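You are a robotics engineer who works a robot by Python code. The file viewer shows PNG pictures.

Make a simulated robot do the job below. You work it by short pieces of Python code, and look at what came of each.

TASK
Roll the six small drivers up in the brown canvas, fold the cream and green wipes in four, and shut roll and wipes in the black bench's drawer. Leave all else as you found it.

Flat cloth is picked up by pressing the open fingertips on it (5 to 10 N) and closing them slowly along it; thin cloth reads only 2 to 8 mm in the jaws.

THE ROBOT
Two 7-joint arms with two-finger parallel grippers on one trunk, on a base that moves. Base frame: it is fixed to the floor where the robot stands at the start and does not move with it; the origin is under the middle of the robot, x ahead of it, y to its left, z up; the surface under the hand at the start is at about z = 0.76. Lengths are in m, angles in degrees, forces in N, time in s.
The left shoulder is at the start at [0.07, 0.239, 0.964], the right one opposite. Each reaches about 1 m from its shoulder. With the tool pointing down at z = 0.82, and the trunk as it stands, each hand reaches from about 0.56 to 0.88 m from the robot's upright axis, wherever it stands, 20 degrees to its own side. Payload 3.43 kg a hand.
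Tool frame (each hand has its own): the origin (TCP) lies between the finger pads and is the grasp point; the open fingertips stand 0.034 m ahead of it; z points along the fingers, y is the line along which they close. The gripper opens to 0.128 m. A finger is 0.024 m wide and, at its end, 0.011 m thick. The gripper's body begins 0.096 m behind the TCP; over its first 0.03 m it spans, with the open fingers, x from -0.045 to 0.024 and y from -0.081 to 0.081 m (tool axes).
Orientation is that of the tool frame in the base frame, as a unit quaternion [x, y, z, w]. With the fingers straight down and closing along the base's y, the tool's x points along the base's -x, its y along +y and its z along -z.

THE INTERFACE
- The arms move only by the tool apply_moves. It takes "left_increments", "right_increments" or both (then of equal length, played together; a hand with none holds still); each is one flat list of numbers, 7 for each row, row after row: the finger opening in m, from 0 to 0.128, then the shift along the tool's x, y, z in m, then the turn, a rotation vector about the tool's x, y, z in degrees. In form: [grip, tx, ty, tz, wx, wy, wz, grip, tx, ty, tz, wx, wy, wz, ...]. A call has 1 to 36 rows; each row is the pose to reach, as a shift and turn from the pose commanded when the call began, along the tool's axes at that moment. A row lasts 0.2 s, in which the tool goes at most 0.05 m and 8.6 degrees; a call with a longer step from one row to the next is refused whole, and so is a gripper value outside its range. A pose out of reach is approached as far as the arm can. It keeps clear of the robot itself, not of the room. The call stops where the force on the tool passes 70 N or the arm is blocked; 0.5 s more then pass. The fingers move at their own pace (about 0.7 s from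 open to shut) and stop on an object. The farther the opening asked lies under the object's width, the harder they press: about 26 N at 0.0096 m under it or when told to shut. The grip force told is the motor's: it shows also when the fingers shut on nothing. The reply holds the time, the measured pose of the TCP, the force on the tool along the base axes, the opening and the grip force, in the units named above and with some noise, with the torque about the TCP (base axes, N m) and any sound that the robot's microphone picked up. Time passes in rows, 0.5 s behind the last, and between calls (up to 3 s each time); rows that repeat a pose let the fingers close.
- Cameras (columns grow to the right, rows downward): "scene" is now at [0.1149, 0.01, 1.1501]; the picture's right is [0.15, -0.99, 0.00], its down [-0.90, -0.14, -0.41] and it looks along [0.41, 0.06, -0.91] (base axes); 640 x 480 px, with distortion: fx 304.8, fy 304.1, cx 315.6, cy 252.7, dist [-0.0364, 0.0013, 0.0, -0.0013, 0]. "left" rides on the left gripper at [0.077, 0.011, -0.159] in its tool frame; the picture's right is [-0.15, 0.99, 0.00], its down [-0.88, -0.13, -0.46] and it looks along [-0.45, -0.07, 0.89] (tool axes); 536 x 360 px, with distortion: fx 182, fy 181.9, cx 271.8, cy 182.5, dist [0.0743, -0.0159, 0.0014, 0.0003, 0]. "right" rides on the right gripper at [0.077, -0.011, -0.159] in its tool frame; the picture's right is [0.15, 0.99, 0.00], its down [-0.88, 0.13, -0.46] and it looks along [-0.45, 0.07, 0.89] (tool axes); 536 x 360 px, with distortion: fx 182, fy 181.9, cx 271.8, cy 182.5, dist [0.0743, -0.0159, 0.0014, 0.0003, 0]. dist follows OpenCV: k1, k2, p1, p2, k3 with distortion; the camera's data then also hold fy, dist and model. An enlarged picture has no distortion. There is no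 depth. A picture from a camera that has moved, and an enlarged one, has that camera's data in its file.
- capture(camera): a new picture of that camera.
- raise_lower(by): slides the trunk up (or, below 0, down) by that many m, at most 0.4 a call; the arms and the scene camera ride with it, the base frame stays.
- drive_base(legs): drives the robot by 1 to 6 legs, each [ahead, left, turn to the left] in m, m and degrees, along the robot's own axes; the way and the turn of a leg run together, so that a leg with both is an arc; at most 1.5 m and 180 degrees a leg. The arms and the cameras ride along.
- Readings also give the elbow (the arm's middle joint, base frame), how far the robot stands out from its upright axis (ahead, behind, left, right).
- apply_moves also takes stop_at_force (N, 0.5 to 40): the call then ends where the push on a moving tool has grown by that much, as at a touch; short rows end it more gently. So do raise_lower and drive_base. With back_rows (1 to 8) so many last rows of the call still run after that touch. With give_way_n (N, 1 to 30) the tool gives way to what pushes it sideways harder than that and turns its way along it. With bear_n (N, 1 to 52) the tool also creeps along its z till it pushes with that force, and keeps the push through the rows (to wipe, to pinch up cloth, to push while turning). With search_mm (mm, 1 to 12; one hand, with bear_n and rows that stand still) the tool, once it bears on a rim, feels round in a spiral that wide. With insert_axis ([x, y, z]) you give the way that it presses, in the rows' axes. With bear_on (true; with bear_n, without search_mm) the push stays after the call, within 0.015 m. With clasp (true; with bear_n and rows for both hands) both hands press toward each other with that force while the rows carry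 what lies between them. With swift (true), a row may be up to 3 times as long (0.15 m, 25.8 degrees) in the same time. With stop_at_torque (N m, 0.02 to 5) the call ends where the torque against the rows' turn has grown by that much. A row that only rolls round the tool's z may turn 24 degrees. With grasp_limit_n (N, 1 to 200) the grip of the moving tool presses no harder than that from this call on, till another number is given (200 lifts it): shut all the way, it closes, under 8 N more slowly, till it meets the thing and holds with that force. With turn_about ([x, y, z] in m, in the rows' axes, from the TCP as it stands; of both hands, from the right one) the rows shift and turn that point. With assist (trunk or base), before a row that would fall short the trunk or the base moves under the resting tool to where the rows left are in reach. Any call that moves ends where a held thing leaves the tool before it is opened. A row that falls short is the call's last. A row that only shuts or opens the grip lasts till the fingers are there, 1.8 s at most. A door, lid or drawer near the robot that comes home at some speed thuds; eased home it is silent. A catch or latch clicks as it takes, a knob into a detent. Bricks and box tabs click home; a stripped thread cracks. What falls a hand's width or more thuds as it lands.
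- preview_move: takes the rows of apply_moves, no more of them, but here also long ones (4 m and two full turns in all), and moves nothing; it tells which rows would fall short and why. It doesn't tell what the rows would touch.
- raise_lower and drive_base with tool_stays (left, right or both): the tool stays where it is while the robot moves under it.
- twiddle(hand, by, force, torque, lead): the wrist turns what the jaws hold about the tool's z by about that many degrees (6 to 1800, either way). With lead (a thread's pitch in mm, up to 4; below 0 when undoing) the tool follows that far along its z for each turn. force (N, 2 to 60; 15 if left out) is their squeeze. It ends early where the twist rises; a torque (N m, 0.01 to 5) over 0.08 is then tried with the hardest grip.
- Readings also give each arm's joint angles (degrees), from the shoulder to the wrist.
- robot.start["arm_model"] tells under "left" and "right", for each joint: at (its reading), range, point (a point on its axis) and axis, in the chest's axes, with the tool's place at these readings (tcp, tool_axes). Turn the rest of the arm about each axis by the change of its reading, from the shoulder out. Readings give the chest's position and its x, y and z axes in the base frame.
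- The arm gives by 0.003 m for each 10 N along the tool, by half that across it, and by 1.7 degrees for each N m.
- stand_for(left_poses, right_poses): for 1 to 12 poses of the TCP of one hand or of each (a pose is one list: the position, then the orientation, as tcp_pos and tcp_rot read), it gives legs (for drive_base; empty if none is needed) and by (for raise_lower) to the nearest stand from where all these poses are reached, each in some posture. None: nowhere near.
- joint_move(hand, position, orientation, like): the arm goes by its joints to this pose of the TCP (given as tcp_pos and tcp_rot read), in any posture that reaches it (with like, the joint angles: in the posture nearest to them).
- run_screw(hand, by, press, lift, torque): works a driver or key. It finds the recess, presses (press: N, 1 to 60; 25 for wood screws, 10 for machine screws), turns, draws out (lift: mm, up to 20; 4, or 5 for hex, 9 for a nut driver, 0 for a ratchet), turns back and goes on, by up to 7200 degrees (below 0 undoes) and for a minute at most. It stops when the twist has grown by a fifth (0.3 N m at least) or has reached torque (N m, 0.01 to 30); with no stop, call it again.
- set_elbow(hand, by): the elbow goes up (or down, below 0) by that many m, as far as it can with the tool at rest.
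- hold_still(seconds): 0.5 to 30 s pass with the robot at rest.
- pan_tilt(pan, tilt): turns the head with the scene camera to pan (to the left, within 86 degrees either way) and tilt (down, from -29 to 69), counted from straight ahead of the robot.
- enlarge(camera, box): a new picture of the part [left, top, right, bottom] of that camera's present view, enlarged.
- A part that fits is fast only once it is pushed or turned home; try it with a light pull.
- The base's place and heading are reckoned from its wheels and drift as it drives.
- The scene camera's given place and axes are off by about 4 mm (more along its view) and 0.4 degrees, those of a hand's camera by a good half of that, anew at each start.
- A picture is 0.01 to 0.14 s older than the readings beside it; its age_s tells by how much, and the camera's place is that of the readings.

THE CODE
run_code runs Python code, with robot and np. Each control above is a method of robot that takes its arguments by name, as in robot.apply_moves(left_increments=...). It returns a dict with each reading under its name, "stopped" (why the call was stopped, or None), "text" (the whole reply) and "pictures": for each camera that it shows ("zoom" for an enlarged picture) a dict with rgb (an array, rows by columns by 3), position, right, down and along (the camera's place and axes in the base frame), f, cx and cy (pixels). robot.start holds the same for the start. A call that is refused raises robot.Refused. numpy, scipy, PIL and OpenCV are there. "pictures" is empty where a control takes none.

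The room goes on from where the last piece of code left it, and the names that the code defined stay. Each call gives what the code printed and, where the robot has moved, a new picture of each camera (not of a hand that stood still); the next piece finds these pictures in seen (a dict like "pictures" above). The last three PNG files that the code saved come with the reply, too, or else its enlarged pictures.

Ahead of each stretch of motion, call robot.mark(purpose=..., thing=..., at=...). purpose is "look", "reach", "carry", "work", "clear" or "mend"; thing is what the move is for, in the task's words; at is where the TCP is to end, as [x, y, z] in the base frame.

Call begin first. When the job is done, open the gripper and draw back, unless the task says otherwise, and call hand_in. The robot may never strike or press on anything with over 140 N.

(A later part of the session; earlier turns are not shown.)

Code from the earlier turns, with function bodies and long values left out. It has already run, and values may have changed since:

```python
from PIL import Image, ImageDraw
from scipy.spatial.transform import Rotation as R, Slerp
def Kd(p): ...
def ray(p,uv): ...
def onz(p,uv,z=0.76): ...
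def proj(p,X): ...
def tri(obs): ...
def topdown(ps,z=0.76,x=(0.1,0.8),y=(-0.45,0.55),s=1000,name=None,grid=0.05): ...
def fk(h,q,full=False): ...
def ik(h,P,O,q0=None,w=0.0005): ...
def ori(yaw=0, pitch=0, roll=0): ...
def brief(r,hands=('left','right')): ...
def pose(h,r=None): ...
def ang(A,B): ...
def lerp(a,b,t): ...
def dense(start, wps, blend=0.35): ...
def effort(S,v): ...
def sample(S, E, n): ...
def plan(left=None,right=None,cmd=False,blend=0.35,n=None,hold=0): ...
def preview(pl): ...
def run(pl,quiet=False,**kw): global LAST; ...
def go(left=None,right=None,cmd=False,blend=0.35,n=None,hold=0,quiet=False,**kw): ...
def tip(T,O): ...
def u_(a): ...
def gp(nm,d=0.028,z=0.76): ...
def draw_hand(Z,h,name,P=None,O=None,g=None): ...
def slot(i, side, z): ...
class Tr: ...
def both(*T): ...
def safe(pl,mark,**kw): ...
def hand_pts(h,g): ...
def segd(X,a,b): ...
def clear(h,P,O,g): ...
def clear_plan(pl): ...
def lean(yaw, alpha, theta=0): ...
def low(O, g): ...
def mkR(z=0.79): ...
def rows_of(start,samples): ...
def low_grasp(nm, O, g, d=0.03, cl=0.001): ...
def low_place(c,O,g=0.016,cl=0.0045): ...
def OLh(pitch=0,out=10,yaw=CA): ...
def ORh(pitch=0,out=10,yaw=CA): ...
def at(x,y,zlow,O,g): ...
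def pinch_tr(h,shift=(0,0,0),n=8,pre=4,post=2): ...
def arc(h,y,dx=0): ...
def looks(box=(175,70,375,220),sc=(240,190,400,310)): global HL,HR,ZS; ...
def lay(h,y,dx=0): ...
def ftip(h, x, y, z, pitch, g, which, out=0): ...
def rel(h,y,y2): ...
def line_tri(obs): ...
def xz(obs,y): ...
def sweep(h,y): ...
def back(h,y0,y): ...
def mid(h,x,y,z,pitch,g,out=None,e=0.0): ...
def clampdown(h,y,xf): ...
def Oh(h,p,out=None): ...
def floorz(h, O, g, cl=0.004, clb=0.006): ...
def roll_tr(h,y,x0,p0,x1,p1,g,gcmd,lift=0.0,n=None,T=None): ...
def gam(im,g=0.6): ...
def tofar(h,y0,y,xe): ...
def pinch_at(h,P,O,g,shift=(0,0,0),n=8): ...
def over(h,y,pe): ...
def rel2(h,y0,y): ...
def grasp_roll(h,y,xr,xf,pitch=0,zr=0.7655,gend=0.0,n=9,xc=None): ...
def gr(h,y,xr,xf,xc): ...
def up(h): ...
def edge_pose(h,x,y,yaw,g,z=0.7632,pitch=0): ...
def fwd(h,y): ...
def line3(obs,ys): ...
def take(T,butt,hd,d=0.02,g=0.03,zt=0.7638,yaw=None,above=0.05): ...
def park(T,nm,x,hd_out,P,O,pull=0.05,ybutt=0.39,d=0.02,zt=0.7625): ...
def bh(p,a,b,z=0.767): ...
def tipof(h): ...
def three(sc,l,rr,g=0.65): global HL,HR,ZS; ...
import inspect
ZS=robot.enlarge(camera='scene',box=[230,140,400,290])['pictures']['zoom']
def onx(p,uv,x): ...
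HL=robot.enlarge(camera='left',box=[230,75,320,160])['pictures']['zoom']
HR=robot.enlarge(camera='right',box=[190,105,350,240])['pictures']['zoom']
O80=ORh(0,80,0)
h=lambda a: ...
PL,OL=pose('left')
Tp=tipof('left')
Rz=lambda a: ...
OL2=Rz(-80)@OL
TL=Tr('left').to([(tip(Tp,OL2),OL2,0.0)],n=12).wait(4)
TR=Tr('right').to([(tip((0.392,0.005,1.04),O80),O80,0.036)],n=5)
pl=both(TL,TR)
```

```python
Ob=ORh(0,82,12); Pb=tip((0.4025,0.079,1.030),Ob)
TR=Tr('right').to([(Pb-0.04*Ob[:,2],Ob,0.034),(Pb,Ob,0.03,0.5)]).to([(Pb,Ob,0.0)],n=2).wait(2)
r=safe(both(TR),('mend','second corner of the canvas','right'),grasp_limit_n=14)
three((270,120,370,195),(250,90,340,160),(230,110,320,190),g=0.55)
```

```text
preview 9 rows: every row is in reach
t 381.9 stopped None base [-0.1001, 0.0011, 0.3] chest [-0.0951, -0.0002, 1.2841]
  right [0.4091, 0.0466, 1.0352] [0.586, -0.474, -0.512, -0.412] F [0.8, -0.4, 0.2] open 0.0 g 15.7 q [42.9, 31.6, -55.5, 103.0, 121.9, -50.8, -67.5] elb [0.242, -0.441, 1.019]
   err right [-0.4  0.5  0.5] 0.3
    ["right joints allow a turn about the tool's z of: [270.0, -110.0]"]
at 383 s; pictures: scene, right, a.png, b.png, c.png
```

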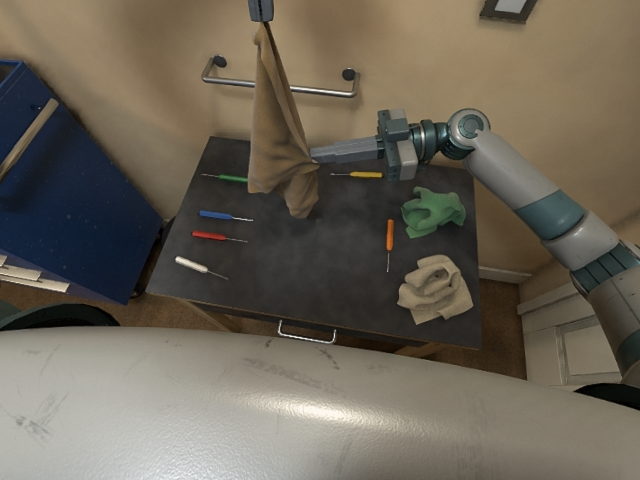

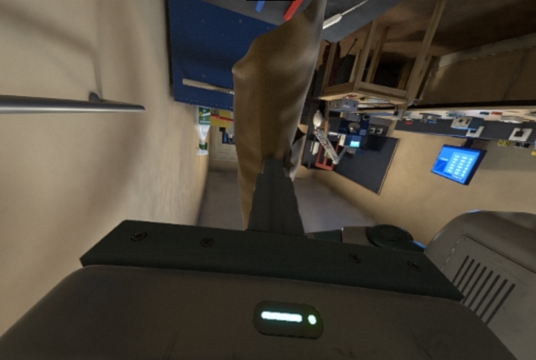

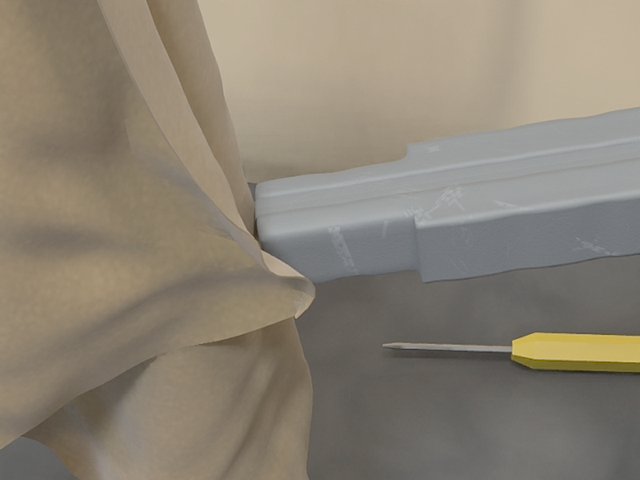

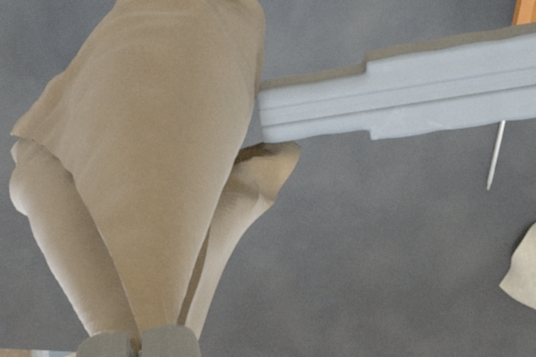

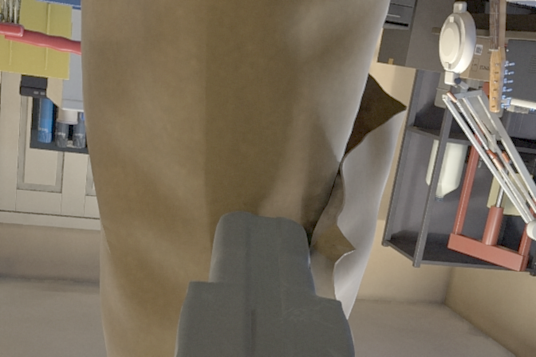

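```python
Ob=ORh(0,82,0)
TR=Tr('right').to([(tip((0.404,0.05,1.034),ORh(0,82,8)),ORh(0,82,8),0.01),(tip((0.388,0.04,1.035),Ob),Ob,0.05)],n=4)
r=safe(both(TR),('mend','second corner of the canvas','right'))
xs=[]
for i in range(4):
    r=robot.hold_still(seconds=0.6)
    Z=robot.enlarge(camera='left',box=[270,100,330,150])['pictures']['zoom']; xs.append(gam(Z['rgb'],0.6))
Image.fromarray(np.vstack([np.hstack(xs[:2]),np.hstack(xs[2:])])).save('d.png')
three((285,140,345,185),None,(255,110,315,160),g=0.55); HL=Z
```

```text
preview 4 rows: every row is in reach
t 384.3 stopped None base [-0.1001, 0.0011, 0.3] chest [-0.0955, -0.0005, 1.2825]
  right [0.3885, 0.0055, 1.0389] [0.535, -0.534, -0.462, -0.465] F [0.2, 0.2, -0.6] open 0.0502 g 0.1 q [38.4, 41.8, -55.9, 116.7, 113.8, -35.1, -58.3] elb [0.195, -0.504, 1.03]
   err right [ 0.5 -0.8 -0.8] 0.3
    ["right joints allow a turn about the tool's z of: [270.0, -120.0]"]
at 387 s; pictures: scene, right, d.png, a.png, c.png
```

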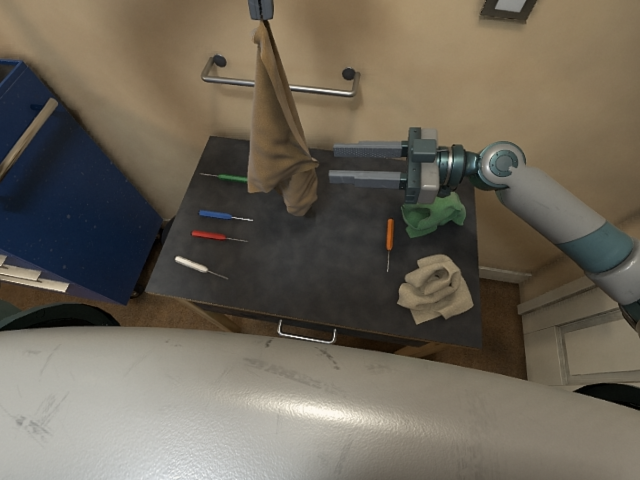

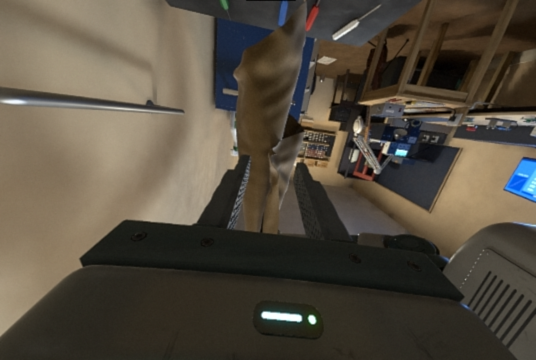

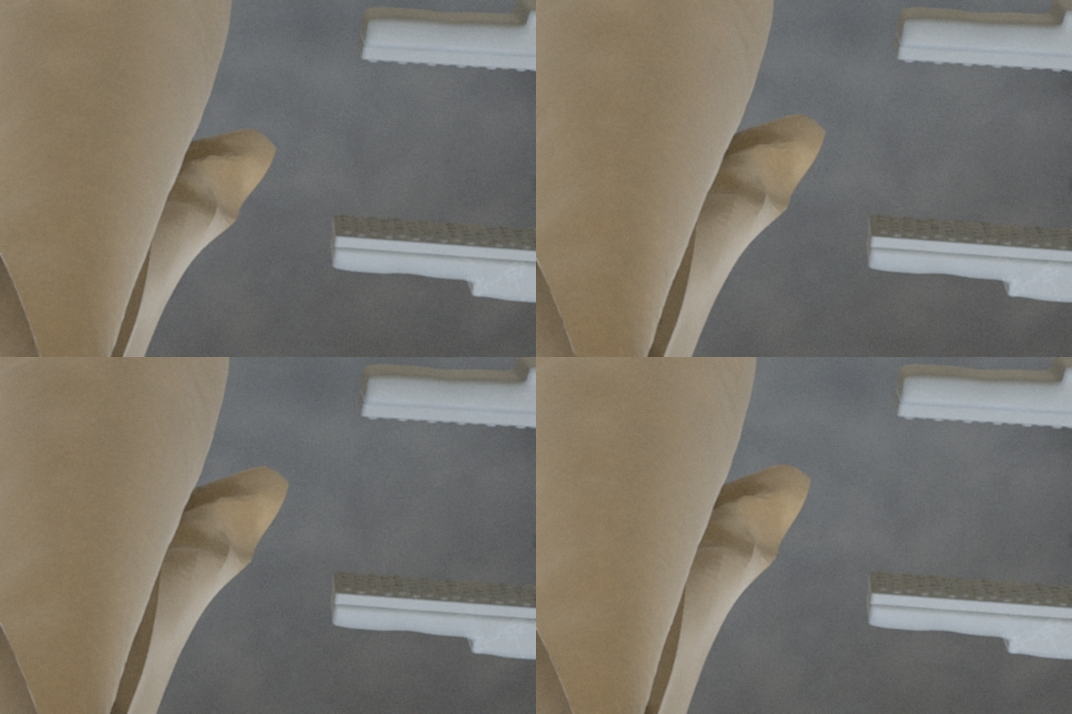

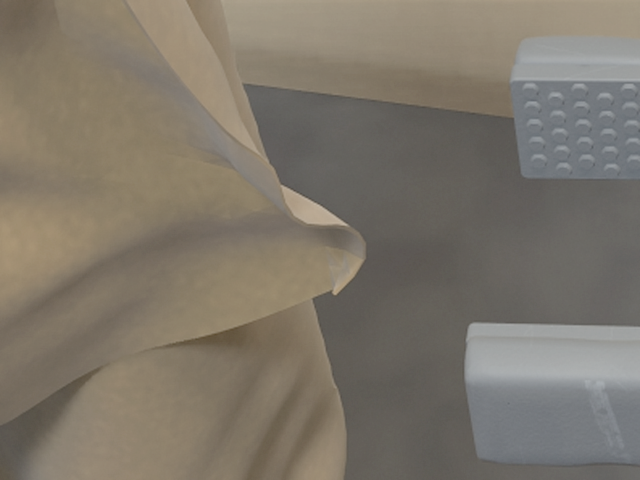

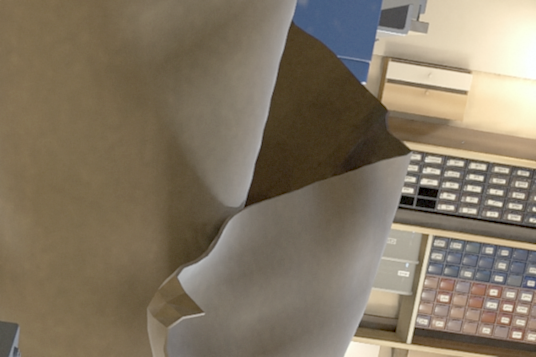

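```python
print(tri([(ZS,(365,245)),(HR,(148,312)),(HL,(274,125))]))
Pb=tip((0.386,0.077,1.030),Ob)
TR=Tr('right').to([(Pb,Ob,0.04,0.5)],n=4).to([(Pb,Ob,0.0)],n=2).wait(2)
r=safe(both(TR),('mend','second corner of the canvas','right'),grasp_limit_n=14)
three((270,120,370,195),(250,90,340,160),(230,110,320,190),g=0.55)
```

```text
(array([0.3935, 0.0608, 1.0254]), array([0.0017, 0.0013, 0.0017]))
preview 8 rows: every row is in reach
t 391.1 stopped None base [-0.1001, 0.0011, 0.3] chest [-0.0954, -0.0003, 1.2825]
  right [0.3862, 0.0431, 1.0357] [-0.533, 0.534, 0.465, 0.462] F [0.3, -0.1, -0.1] open 0.0019 g 13.2 q [40.2, 37.8, -59.3, 116.2, 108.1, -32.4, -53.1] elb [0.213, -0.479, 1.022]
   err right [ 0.2 -0.2  1. ] 0.3
    ["right joints allow a turn about the tool's z of: [270.0, -120.0]"]
at 391 s; pictures: scene, right, a.png, b.png, c.png
```

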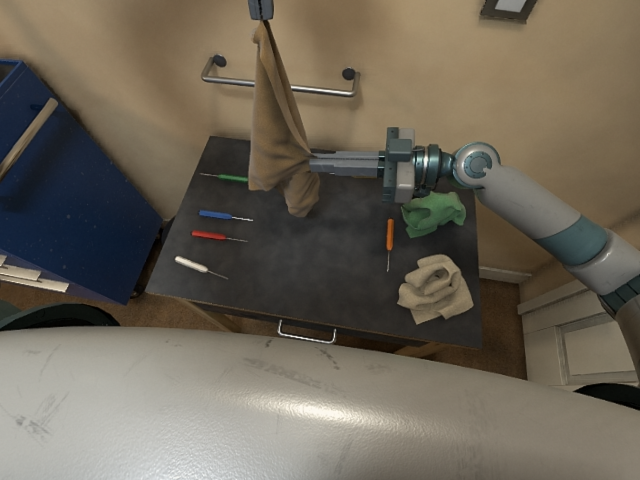

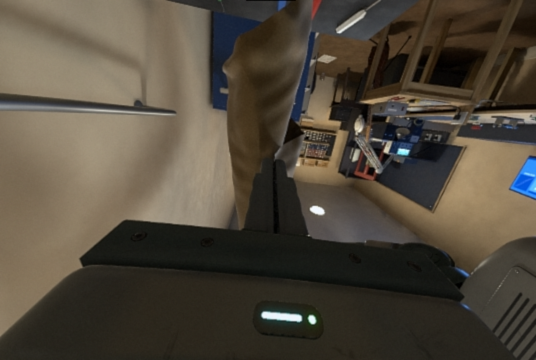

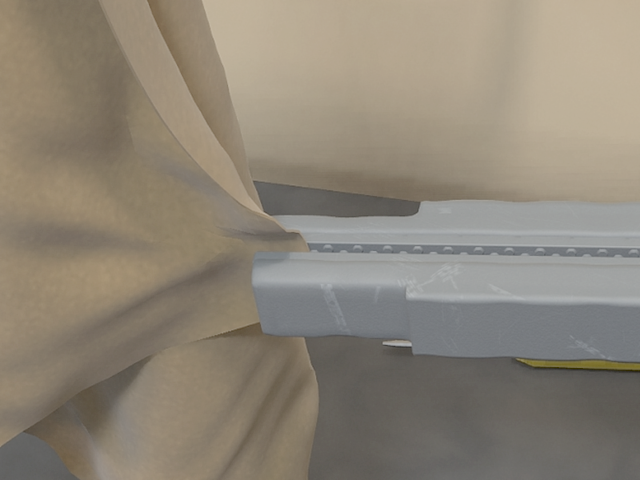

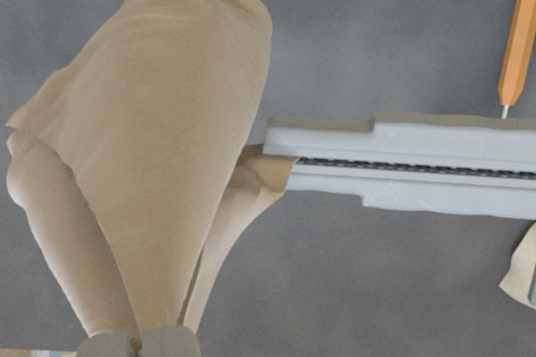

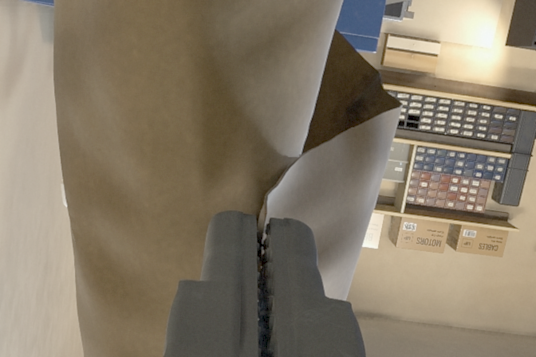

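```python
from scipy.spatial.transform import Slerp
def slerp(A,B,t): return Slerp([0,1],R.from_matrix([A,B]))([t]).as_matrix()[0]
PL,OL=pose('left'); PR,OR=pose('right'); tl=tipof('left'); tr=tipof('right')
OLe=OLh(-10,12); ORe=ORh(-10,22)
m0=(tl+tr)/2; m1=np.array([0.31,0.058,1.165]); th0=np.arctan2(tl[2]-tr[2],tl[1]-tr[1]); th1=np.radians(-5)
wl=[];wr=[]
for t in np.linspace(0,1,6)[1:]:
    th=th0+(th1-th0)*t; d=0.5*(0.238+0.004*t)*np.array([0,np.cos(th),np.sin(th)]); m=m0+(m1-m0)*t
    a=slerp(OL,OLe,t); b=slerp(OR,ORe,t)
    wl.append((tip(m+d,a),a,0.0)); wr.append((tip(m-d,b),b,0.0))
TL=Tr('left').to(wl,n=14); TR=Tr('right').to(wr,n=14)
pl=both(TL,TR); clear_plan(pl)
print([round(float(np.linalg.norm(a[0]+0.034*a[1][:,2]-b[0]-0.034*b[1][:,2])),3) for a,b in zip(TL.sm,TR.sm)])
r=safe(pl,('mend','canvas spread out again','right'))
three((170,90,470,320),(170,40,380,200),(160,40,370,200),g=0.6)
```

```text
clear left {'wall': 0.1728, 'rail': 0.3295, 'table': 0.3901}
 clear right {'wall': 0.2392, 'rail': 0.183, 'table': 0.198}
 hand-hand 0.213
[0.238, 0.237, 0.237, 0.237, 0.237, 0.238, 0.237, 0.238, 0.238, 0.239, 0.239, 0.239, 0.24, 0.242]
preview 14 rows: every row is in reach
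t 395.3 stopped None base [-0.1001, 0.0011, 0.3] chest [-0.0955, 0.0003, 1.2841]
  left [0.3162, 0.1861, 1.1874] [0.703, 0.698, -0.137, 0.01] F [0.6, -0.4, -0.1] open 0.0016 g 26.6 q [114.5, 50.9, -97.0, 127.4, 122.4, -81.5, -15.8] elb [0.239, 0.552, 1.403]
  right [0.3135, -0.0752, 1.2059] [-0.673, 0.71, 0.194, 0.076] F [0.7, 0.9, 1.7] open 0.0019 g 13.0 q [93.5, 39.1, -68.7, 127.4, 115.0, -84.0, 5.2] elb [0.321, -0.485, 1.318]
   err left [0.3 0.6 0.2] 0.4
   err right [-1.7  0.2 -0.7] 0.0
    ["left joints allow a turn about the tool's z of: [170.0, -210.0]", "right joints allow a turn about the tool's z of: [220.0, -180.0]"]
at 396 s; pictures: scene, right, left, a.png, b.png, c.png
```

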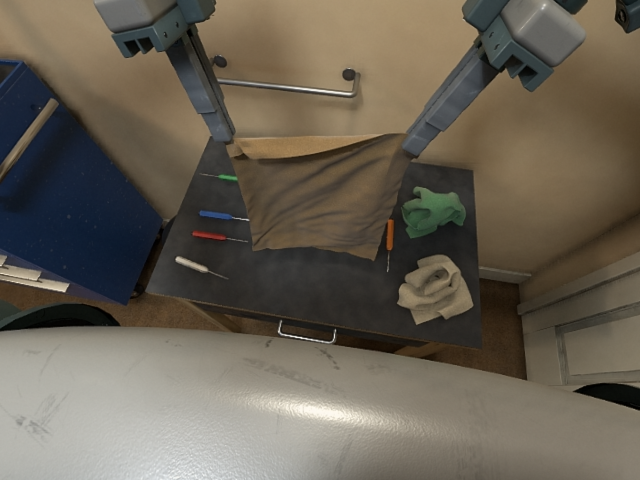

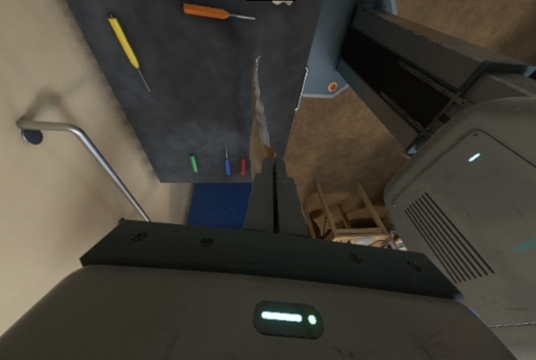

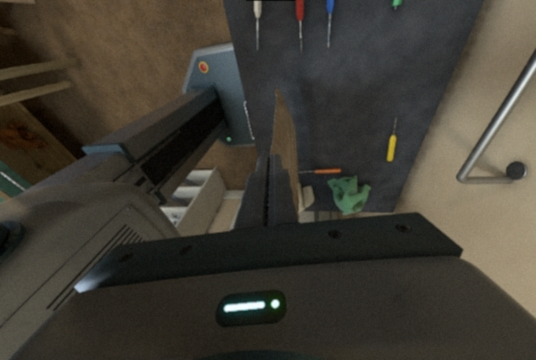

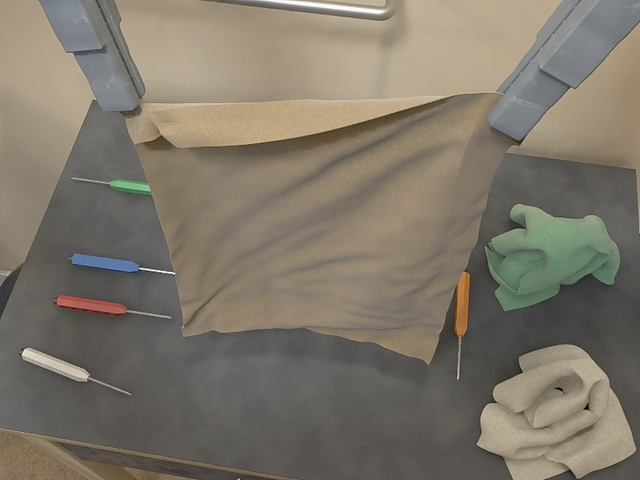

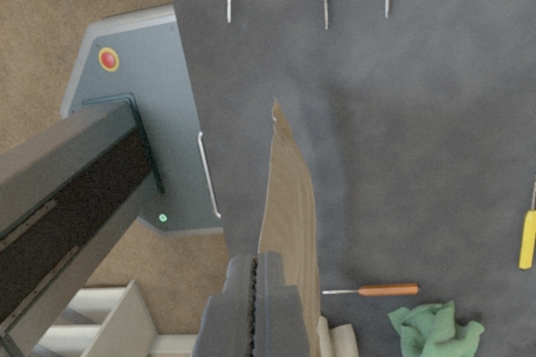

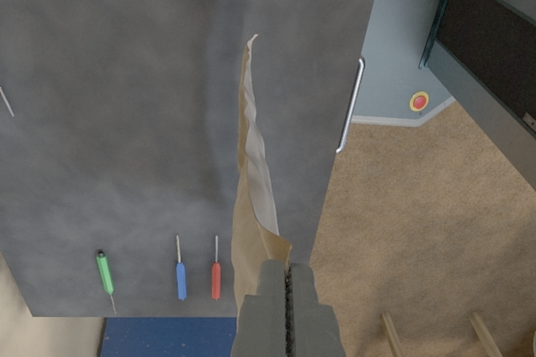

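```python
print('D',tri([(ZS,(430,363)),(HR,(258,35))]))
print('C',tri([(ZS,(184,336)),(HL,(276,99))]))
print(tipof('left'),tipof('right'))
print(onx(ZS,(430,363),0.30),onx(ZS,(184,336),0.31))
```

```text
D (array([ 0.2929, -0.0758,  0.8423]), array([0.0051, 0.0051]))
C (array([0.2817, 0.1922, 0.8397]), array([0.0018, 0.0018]))
[0.3101 0.1791 1.1547] [ 0.3083 -0.0624  1.1749]
[ 0.3    -0.0832  0.8179] [0.31   0.2139 0.7696]
at 396 s; pictures: none, as the robot has not moved
```

```python
def lay_wp(h,x,y,z,p,out): O=(OLh if h=='left' else ORh)(p,out); return (tip((x,y,z),O),O,0.0)
yl,yr=0.181,-0.066
A_L=[lay_wp('left',0.165,yl,1.10,-42,12)]; A_R=[lay_wp('right',0.165,yr,1.12,-42,20)]
TL=Tr('left').to(A_L,n=8); TR=Tr('right').to(A_R,n=8)
wl=[];wr=[]
for t,p in [(0.12,-40),(0.35,-32),(0.6,-18),(0.82,-6),(1,0)]:
    s=min(1,t/0.94); 
    wl.append(lay_wp('left',0.165+(0.515-0.165)*t,yl-0.007*t,0.768+(1.10-0.768)*(1-s),p,12-4*t))
    wr.append(lay_wp('right',0.165+(0.537-0.165)*t,yr-0.007*t,0.768+(1.12-0.768)*(1-s),p-12*t,20-10*t))
TL.wait(2).to(wl,n=20); TR.wait(2).to(wr,n=20)
pl=both(TL,TR); clear_plan(pl); preview(pl)
print([round(float(np.linalg.norm(a[0]+0.034*a[1][:,2]-b[0]-0.034*b[1][:,2])),3) for a,b in zip(TL.sm,TR.sm)])
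print(np.array([np.r_[a[0]+0.034*a[1][:,2],b[0]+0.034*b[1][:,2]] for a,b in zip(TL.sm,TR.sm)]).round(3))
```

```text
clear left {'wall': 0.1081, 'rail': 0.0459, 'table': 0.0063}
 clear right {'wall': 0.0406, 'rail': 0.071, 'table': 0.0037}
 hand-hand 0.208
preview 30 rows: every row is in reach
[0.243, 0.244, 0.244, 0.245, 0.246, 0.247, 0.247, 0.248, 0.248, 0.248, 0.248, 0.248, 0.248, 0.248, 0.248, 0.247, 0.247, 0.247, 0.247, 0.247, 0.247, 0.247, 0.247, 0.248, 0.248, 0.248, 0.248, 0.248, 0.248, 0.248]
[[ 0.299  0.179  1.15   0.297 -0.063  1.17 ]
 [ 0.278  0.18   1.142  0.276 -0.063  1.162]
 [ 0.257  0.18   1.134  0.256 -0.064  1.154]
 [ 0.236  0.18   1.126  0.235 -0.064  1.146]
 [ 0.215  0.18   1.118  0.215 -0.065  1.138]
 [ 0.195  0.181  1.111  0.194 -0.065  1.131]
 [ 0.174  0.181  1.103  0.174 -0.066  1.123]
 [ 0.165  0.181  1.1    0.165 -0.066  1.12 ]
 [ 0.165  0.181  1.1    0.165 -0.066  1.12 ]
 [ 0.165  0.181  1.1    0.165 -0.066  1.12 ]
 [ 0.175  0.181  1.09   0.175 -0.066  1.11 ]
 [ 0.192  0.18   1.073  0.194 -0.067  1.091]
 [ 0.21   0.18   1.055  0.212 -0.067  1.072]
 [ 0.227  0.18   1.037  0.231 -0.067  1.053]
 [ 0.245  0.179  1.019  0.25  -0.068  1.034]
 [ 0.263  0.179  1.001  0.269 -0.068  1.015]
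 [ 0.281  0.179  0.983  0.288 -0.068  0.996]
 [ 0.299  0.178  0.965  0.307 -0.069  0.977]
 [ 0.317  0.178  0.946  0.326 -0.069  0.958]
 [ 0.335  0.178  0.928  0.346 -0.069  0.938]
 [ 0.353  0.177  0.91   0.365 -0.07   0.919]
 [ 0.371  0.177  0.891  0.384 -0.07   0.899]
 [ 0.39   0.177  0.873  0.403 -0.07   0.88 ]
 [ 0.408  0.176  0.855  0.423 -0.071  0.86 ]
 [ 0.426  0.176  0.837  0.442 -0.071  0.841]
 [ 0.444  0.175  0.819  0.462 -0.072  0.822]
 [ 0.464  0.175  0.803  0.483 -0.072  0.805]
 [ 0.485  0.175  0.788  0.505 -0.072  0.79 ]
 [ 0.506  0.174  0.774  0.527 -0.073  0.775]
 [ 0.515  0.174  0.768  0.537 -0.073  0.768]]
at 396 s; pictures: scene
```

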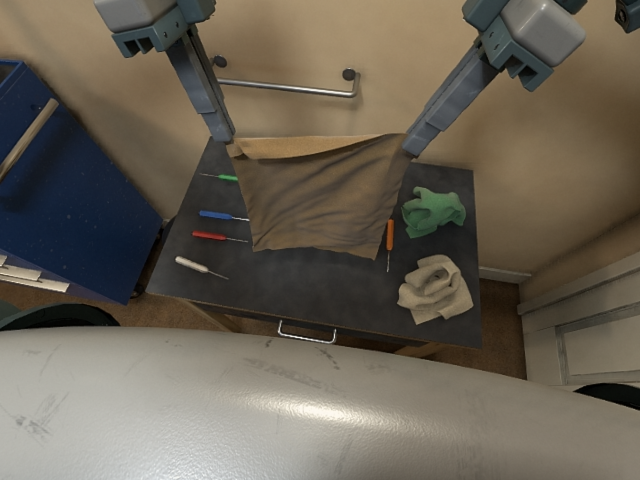

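```python
yl,yr=0.181,-0.063
TL=Tr('left').to([lay_wp('left',0.165,yl,1.10,-42,12)],n=8); TR=Tr('right').to([lay_wp('right',0.165,yr,1.12,-42,20)],n=8)
wl=[];wr=[]
for t,p in [(0.12,-40),(0.35,-32),(0.6,-18),(0.82,-6),(1,0)]:
    s=min(1,t/0.94); 
    wl.append(lay_wp('left',0.165+(0.515-0.165)*t,yl-0.007*t,0.769+(1.10-0.769)*(1-s),p,12-4*t))
    wr.append(lay_wp('right',0.165+(0.537-0.165)*t,yr-0.007*t,0.769+(1.12-0.769)*(1-s),p-12*t,20-10*t))
TL.wait(1).to(wl,n=20); TR.wait(1).to(wr,n=20)
r=safe(both(TL,TR),('carry','brown canvas laid flat','right'))
S=robot.capture(camera='scene')['pictures']['scene']
topdown(S,0.762,(0.1,0.68),(-0.25,0.35),1500,'d.png')
three((200,130,420,320),None,None)
```

```text
preview 29 rows: every row is in reach
t 402.2 stopped None base [-0.1001, 0.0011, 0.3] chest [-0.0942, 0.0005, 1.2831]
  left [0.5157, 0.1802, 0.8033] [0.71, 0.701, -0.048, 0.05] F [0.2, -0.5, 0.2] open 0.0016 g 25.9 q [80.1, 33.2, -113.5, 89.2, 85.6, -54.3, -33.3] elb [0.336, 0.45, 1.206]
  right [0.545, -0.0761, 0.8019] [-0.687, 0.714, 0.137, -0.011] F [-0.2, 1.1, 2.7] open 0.0019 g 13.6 q [67.4, 18.9, -89.0, 66.5, 88.6, -75.9, -42.1] elb [0.355, -0.346, 1.124]
   err left [0.6 1.5 0.6] 0.4
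   err right [ 1.2 -0.1  0.1] 0.2
    ["left joints allow a turn about the tool's z of: [130.0, -210.0]", "right joints allow a turn about the tool's z of: [210.0, -130.0]"]
at 402 s; pictures: scene, right, left, d.png, a.png
```

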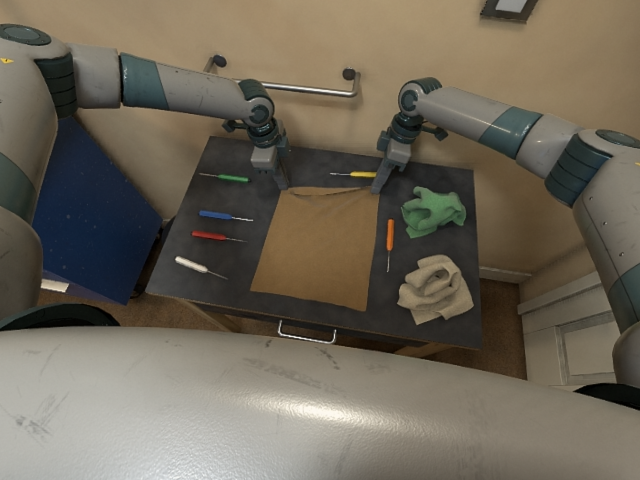

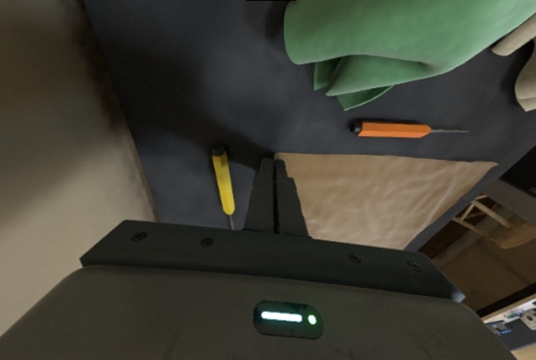

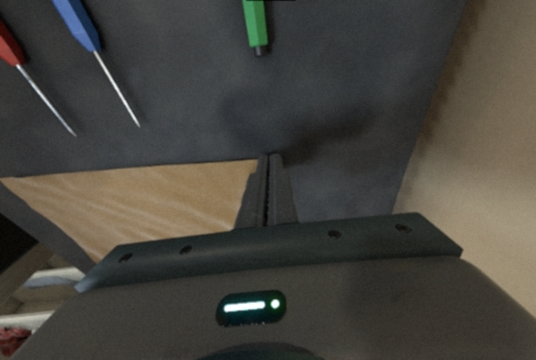

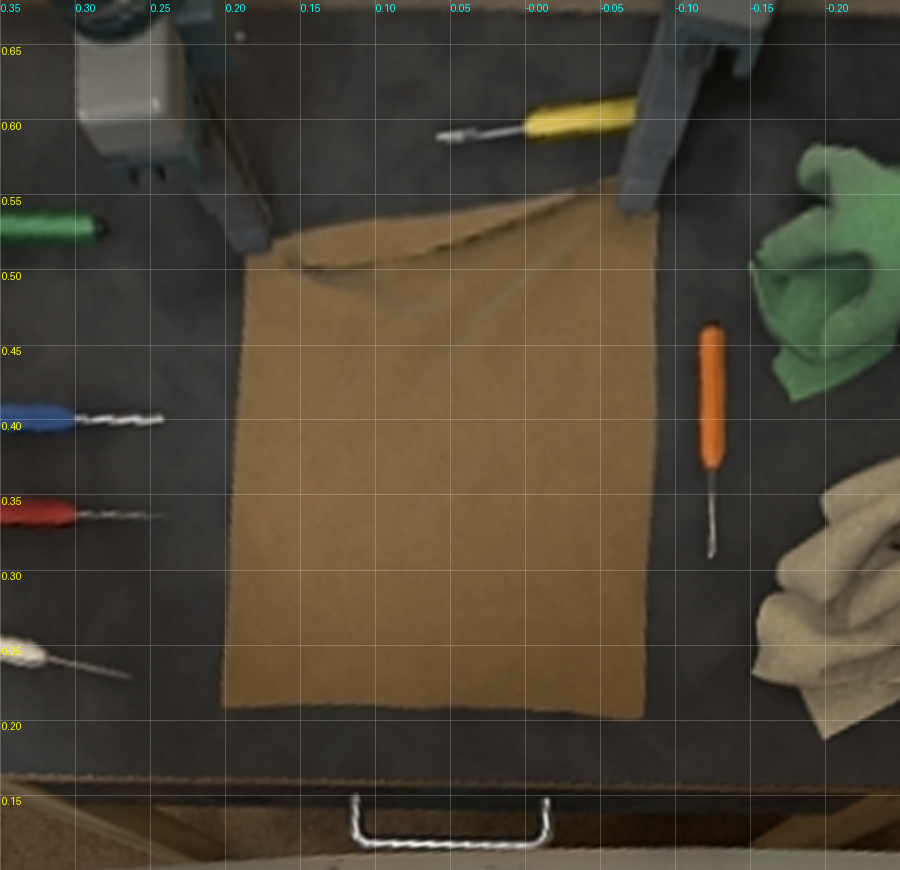

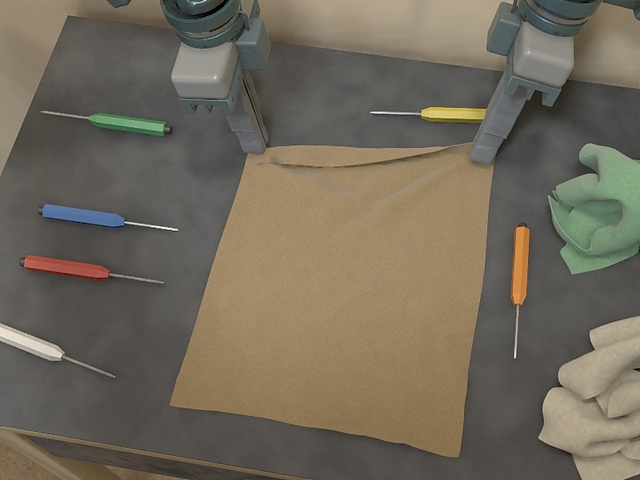

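```python
PL,OL=pose('left'); PR,OR=pose('right')
TL=Tr('left').to([(PL+[0.004,0,0],OL,0.018)],n=2).to([(PL+[0.014,0.01,0.02],OL,0.02),(PL+[0.01,0.03,0.05],OL,0.024)],n=3)
TR=Tr('right').to([(PR+[0.004,0,0],OR,0.018)],n=2).to([(PR+[0.014,0,0.02],OR,0.02),(tip((0.575,-0.07,0.815),ORh(0,0,3)),ORh(0,0,3),0.03)],n=3)
pl=both(TL,TR); clear_plan(pl)
r=safe(pl,('clear','brown canvas','left'))
three((265,160,395,215),(130,20,400,200),(150,90,380,240),g=0.6)
```

```text
clear left {'wall': 0.096, 'rail': 0.0222, 'table': 0.0079}
 clear right {'wall': 0.0308, 'rail': 0.0295, 'table': 0.0029}
 hand-hand 0.197
preview 5 rows: every row is in reach
t 404.0 stopped None base [-0.1001, 0.0011, 0.3] chest [-0.0939, 0.0007, 1.2835]
  left [0.5259, 0.2103, 0.8523] [0.71, 0.701, -0.049, 0.051] F [-0.1, -0.6, -0.3] open 0.0246 g 0.1 q [84.7, 37.3, -112.6, 91.5, 89.5, -57.5, -37.0] elb [0.325, 0.476, 1.238]
  right [0.575, -0.0693, 0.8495] [0.725, -0.689, 0.002, -0.003] F [0.0, 1.1, 2.2] open 0.0297 g 0.1 q [73.9, 17.3, -93.6, 74.5, 76.6, -77.6, -33.7] elb [0.372, -0.335, 1.166]
   err left [ 0.2  0.1 -1. ] 0.2
   err right [0.  0.7 0.5] 0.4
    ["left joints allow a turn about the tool's z of: [130.0, -210.0]", "right joints allow a turn about the tool's z of: [210.0, -130.0]"]
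at 404 s; pictures: scene, right, left, a.png, b.png, c.png
```

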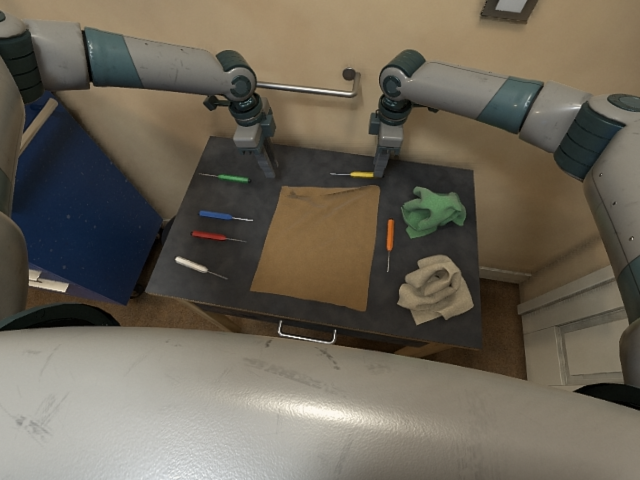

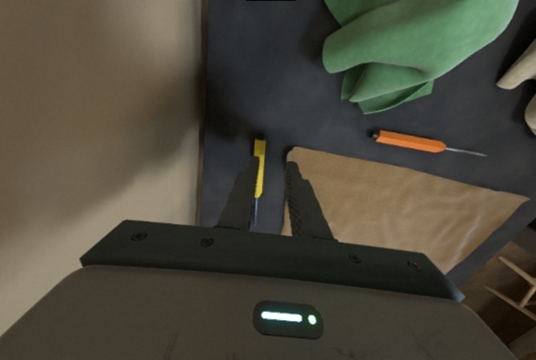

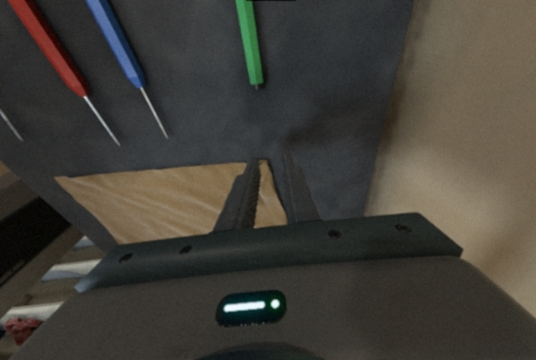

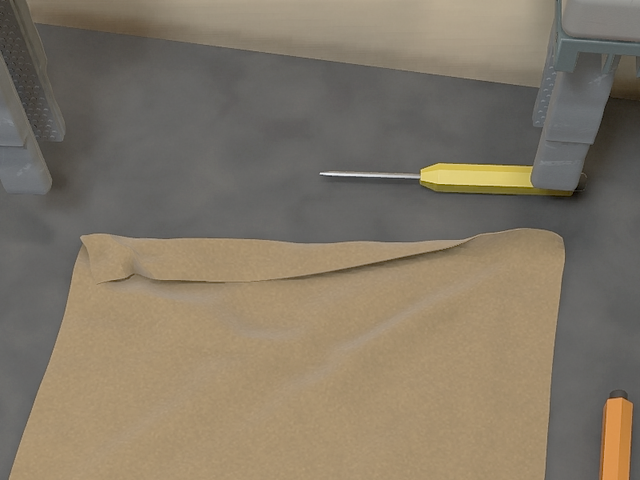

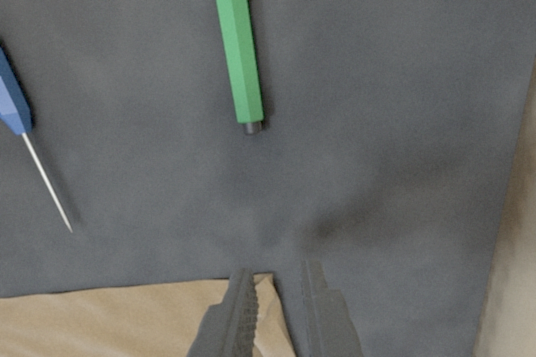

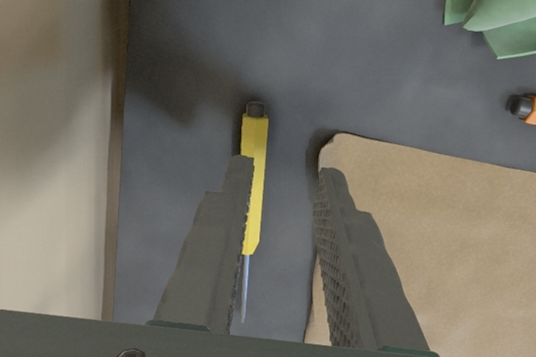

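```python
print('yellow R',bh(HR,(256,103),(243,321)),'green L',bh(HL,(253,132),(233,0)))
ZL=robot.enlarge(camera='scene',box=[160,160,300,290])['pictures']['zoom']; Image.fromarray(gam(ZL['rgb'],0.6)).resize((1280,960),Image.LANCZOS).save('a.png')
ZR=robot.enlarge(camera='scene',box=[320,160,440,280])['pictures']['zoom']; Image.fromarray(gam(ZR['rgb'],0.6)).resize((1280,960),Image.LANCZOS).save('b.png')
HRo=robot.enlarge(camera='right',box=[350,100,500,190])['pictures']['zoom']; Image.fromarray(gam(HRo['rgb'],0.6)).save('c.png')
```

```text
yellow R (array([ 0.5957, -0.0912]), 96.3) green L (array([0.5233, 0.2759]), 88.1)
at 404 s; pictures: a.png, b.png, c.png
```

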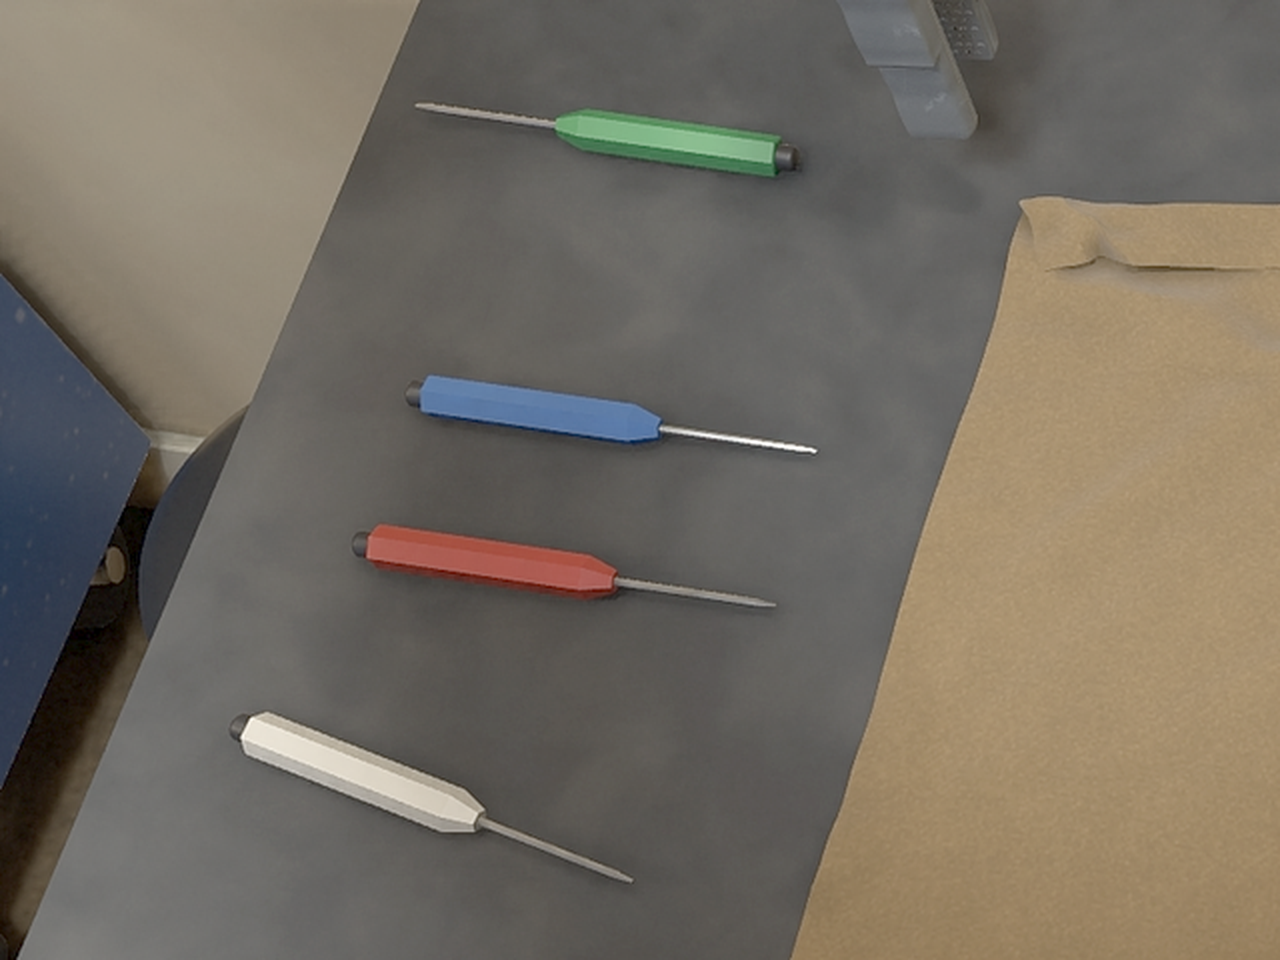

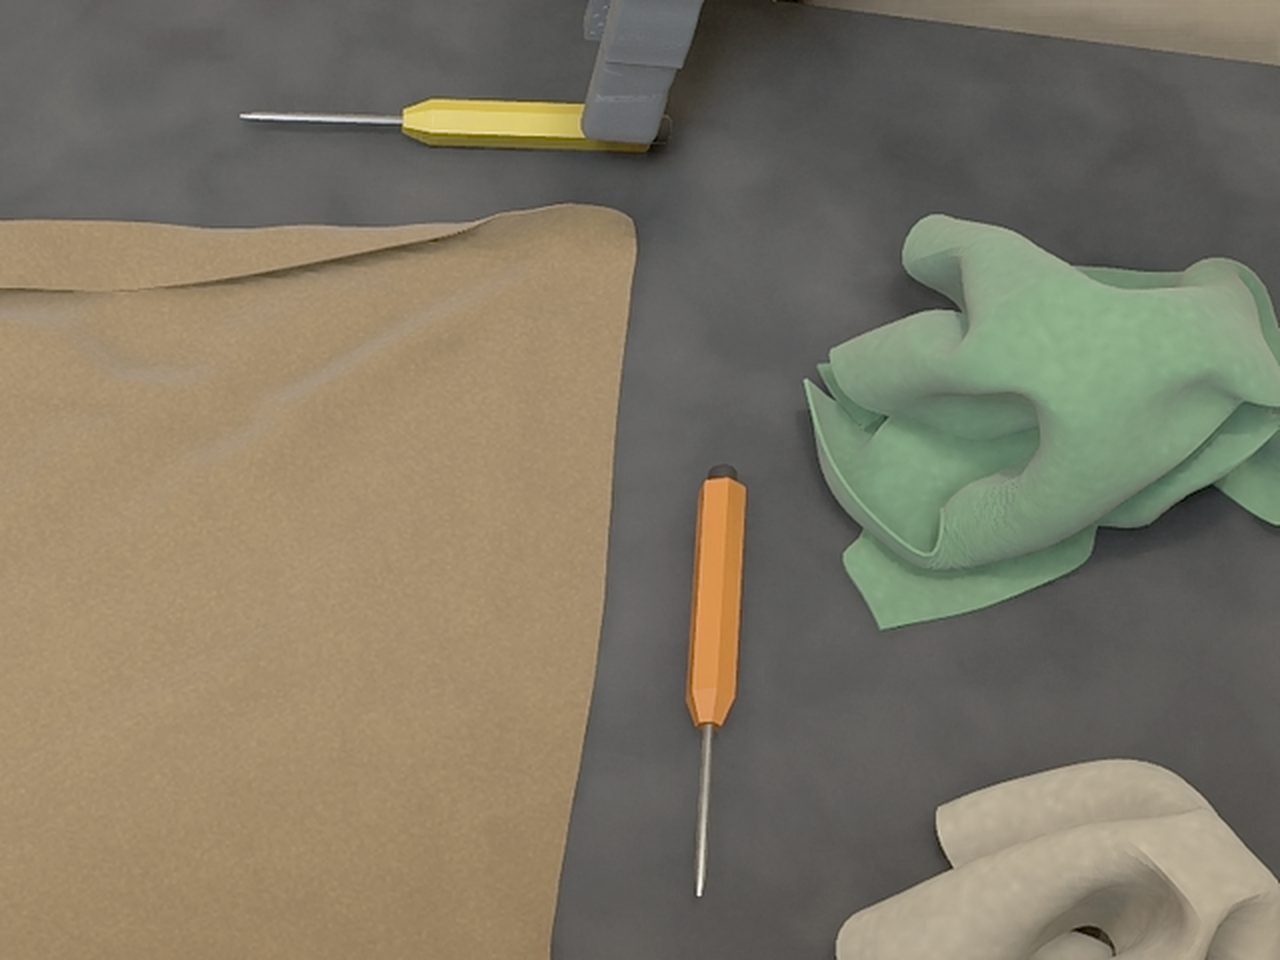

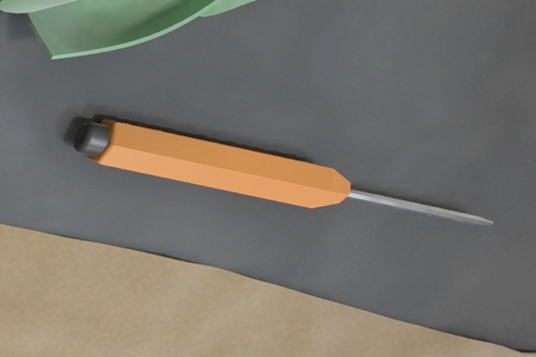

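```python
hh=lambda a:(a[0]/2,a[1]/2)
D={}
for nm,p,a,b in [('green',ZL,(797,158),(416,105)),('blue',ZL,(408,392),(816,451)),('red',ZL,(354,543),(775,604)),('white',ZL,(232,724),(632,880)),('yellow',ZR,(668,127),(241,117)),('orange',ZR,(723,470),(699,895))]:
    D[nm]=bh(p,hh(a),hh(b),0.768); X=onz(p,[hh(a),hh(b)],0.768); print(nm,D[nm],np.linalg.norm(X[0]-X[1]).round(4))
print('orange R',bh(HRo,(84,137),(492,222),0.768))
print('blue tip L',onz(HL,[(71,231)],0.768),'S',onz(ZL,[hh((816,451))],0.768))
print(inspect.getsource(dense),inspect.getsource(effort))
```

```text
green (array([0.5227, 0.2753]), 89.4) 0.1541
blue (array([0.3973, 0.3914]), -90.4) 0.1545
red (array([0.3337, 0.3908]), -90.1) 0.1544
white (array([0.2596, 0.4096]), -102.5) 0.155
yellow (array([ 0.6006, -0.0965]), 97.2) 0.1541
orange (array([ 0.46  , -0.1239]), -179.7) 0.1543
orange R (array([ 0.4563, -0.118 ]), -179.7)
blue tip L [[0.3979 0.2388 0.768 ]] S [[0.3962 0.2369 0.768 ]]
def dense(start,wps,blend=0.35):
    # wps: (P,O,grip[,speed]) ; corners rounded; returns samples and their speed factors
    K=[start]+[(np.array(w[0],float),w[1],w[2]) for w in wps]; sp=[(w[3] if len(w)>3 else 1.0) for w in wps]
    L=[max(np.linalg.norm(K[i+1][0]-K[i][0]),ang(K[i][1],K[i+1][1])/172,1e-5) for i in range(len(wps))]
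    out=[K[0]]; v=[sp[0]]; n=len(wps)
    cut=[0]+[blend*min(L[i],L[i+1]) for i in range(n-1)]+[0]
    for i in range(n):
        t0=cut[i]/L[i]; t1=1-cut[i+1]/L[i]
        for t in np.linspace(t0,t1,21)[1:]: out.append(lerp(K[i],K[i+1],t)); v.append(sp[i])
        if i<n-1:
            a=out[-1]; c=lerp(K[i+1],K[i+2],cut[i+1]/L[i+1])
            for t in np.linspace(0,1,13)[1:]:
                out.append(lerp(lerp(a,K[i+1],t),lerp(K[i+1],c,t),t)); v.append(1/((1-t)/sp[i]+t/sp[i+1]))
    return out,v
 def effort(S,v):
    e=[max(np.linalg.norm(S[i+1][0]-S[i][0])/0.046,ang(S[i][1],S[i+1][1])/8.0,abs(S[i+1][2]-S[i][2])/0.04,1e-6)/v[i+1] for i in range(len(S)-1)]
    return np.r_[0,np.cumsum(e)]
at 404 s; pictures: none, as the robot has not moved
```

```python
CA=-2.0; CY=0.0555
D['yellow']=(np.array([0.5975,-0.094]),96.7); D['orange']=(np.array([0.459,-0.121]),180.3)
for k in ('blue','red','white'): D[k]=(D[k][0]+[0.0015,0.001],D[k][1])
D['green']=(np.array([0.5233,0.2759]),89.0)
DG=0.026
def slot2(i,z):   # even: handles on the left, odd: on the right
    side=1 if i%2==0 else -1
    return np.array([0.321,CY,z])+(i-2.5)*0.016*u_(CA)+side*(0.103-DG)*u_(90+CA)
TL=Tr('left'); TR=Tr('right')
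Pg,Og=take(TL,D['green'][0],D['green'][1],d=DG,yaw=D['green'][1]-180,above=0.04)
Py,Oy=take(TR,D['yellow'][0],D['yellow'][1],d=DG,above=0.035)
n=max(len(TL.sm),len(TR.sm)); TL.until(n).grip(0.0,2); TR.until(n).grip(0.0,2)
pl=both(TL,TR); clear_plan(pl)
r=safe(pl,('reach','green and yellow drivers','left'),grasp_limit_n=200)
```

```text
clear left {'wall': 0.0985, 'rail': 0.0229, 'table': 0.0038}
 clear right {'wall': 0.0272, 'rail': 0.0232, 'table': 0.0038}
 hand-hand 0.215
preview 7 rows: every row is in reach
t 406.5 stopped None base [-0.1001, 0.0011, 0.3] chest [-0.094, 0.0011, 1.2837]
  left [0.5241, 0.302, 0.7986] [0.713, 0.702, 0.001, 0.001] F [0.1, -0.1, 0.7] open 0.0143 g 26.0 q [82.1, 40.1, -117.2, 86.5, 84.7, -57.3, -41.4] elb [0.31, 0.494, 1.221]
  right [0.5948, -0.0687, 0.7973] [0.748, -0.663, -0.001, 0.002] F [0.4, 1.4, 2.8] open 0.0143 g 26.2 q [70.7, 13.1, -95.2, 62.7, 77.1, -73.2, -44.4] elb [0.37, -0.304, 1.141]
   err left [0.3 0.1 0.8] 0.2
   err right [ 0.3 -0.5 -0.5] 0.3
    ["left joints allow a turn about the tool's z of: [130.0, -210.0]", "right joints allow a turn about the tool's z of: [220.0, -120.0]"]
at 407 s; pictures: scene, right, left
```

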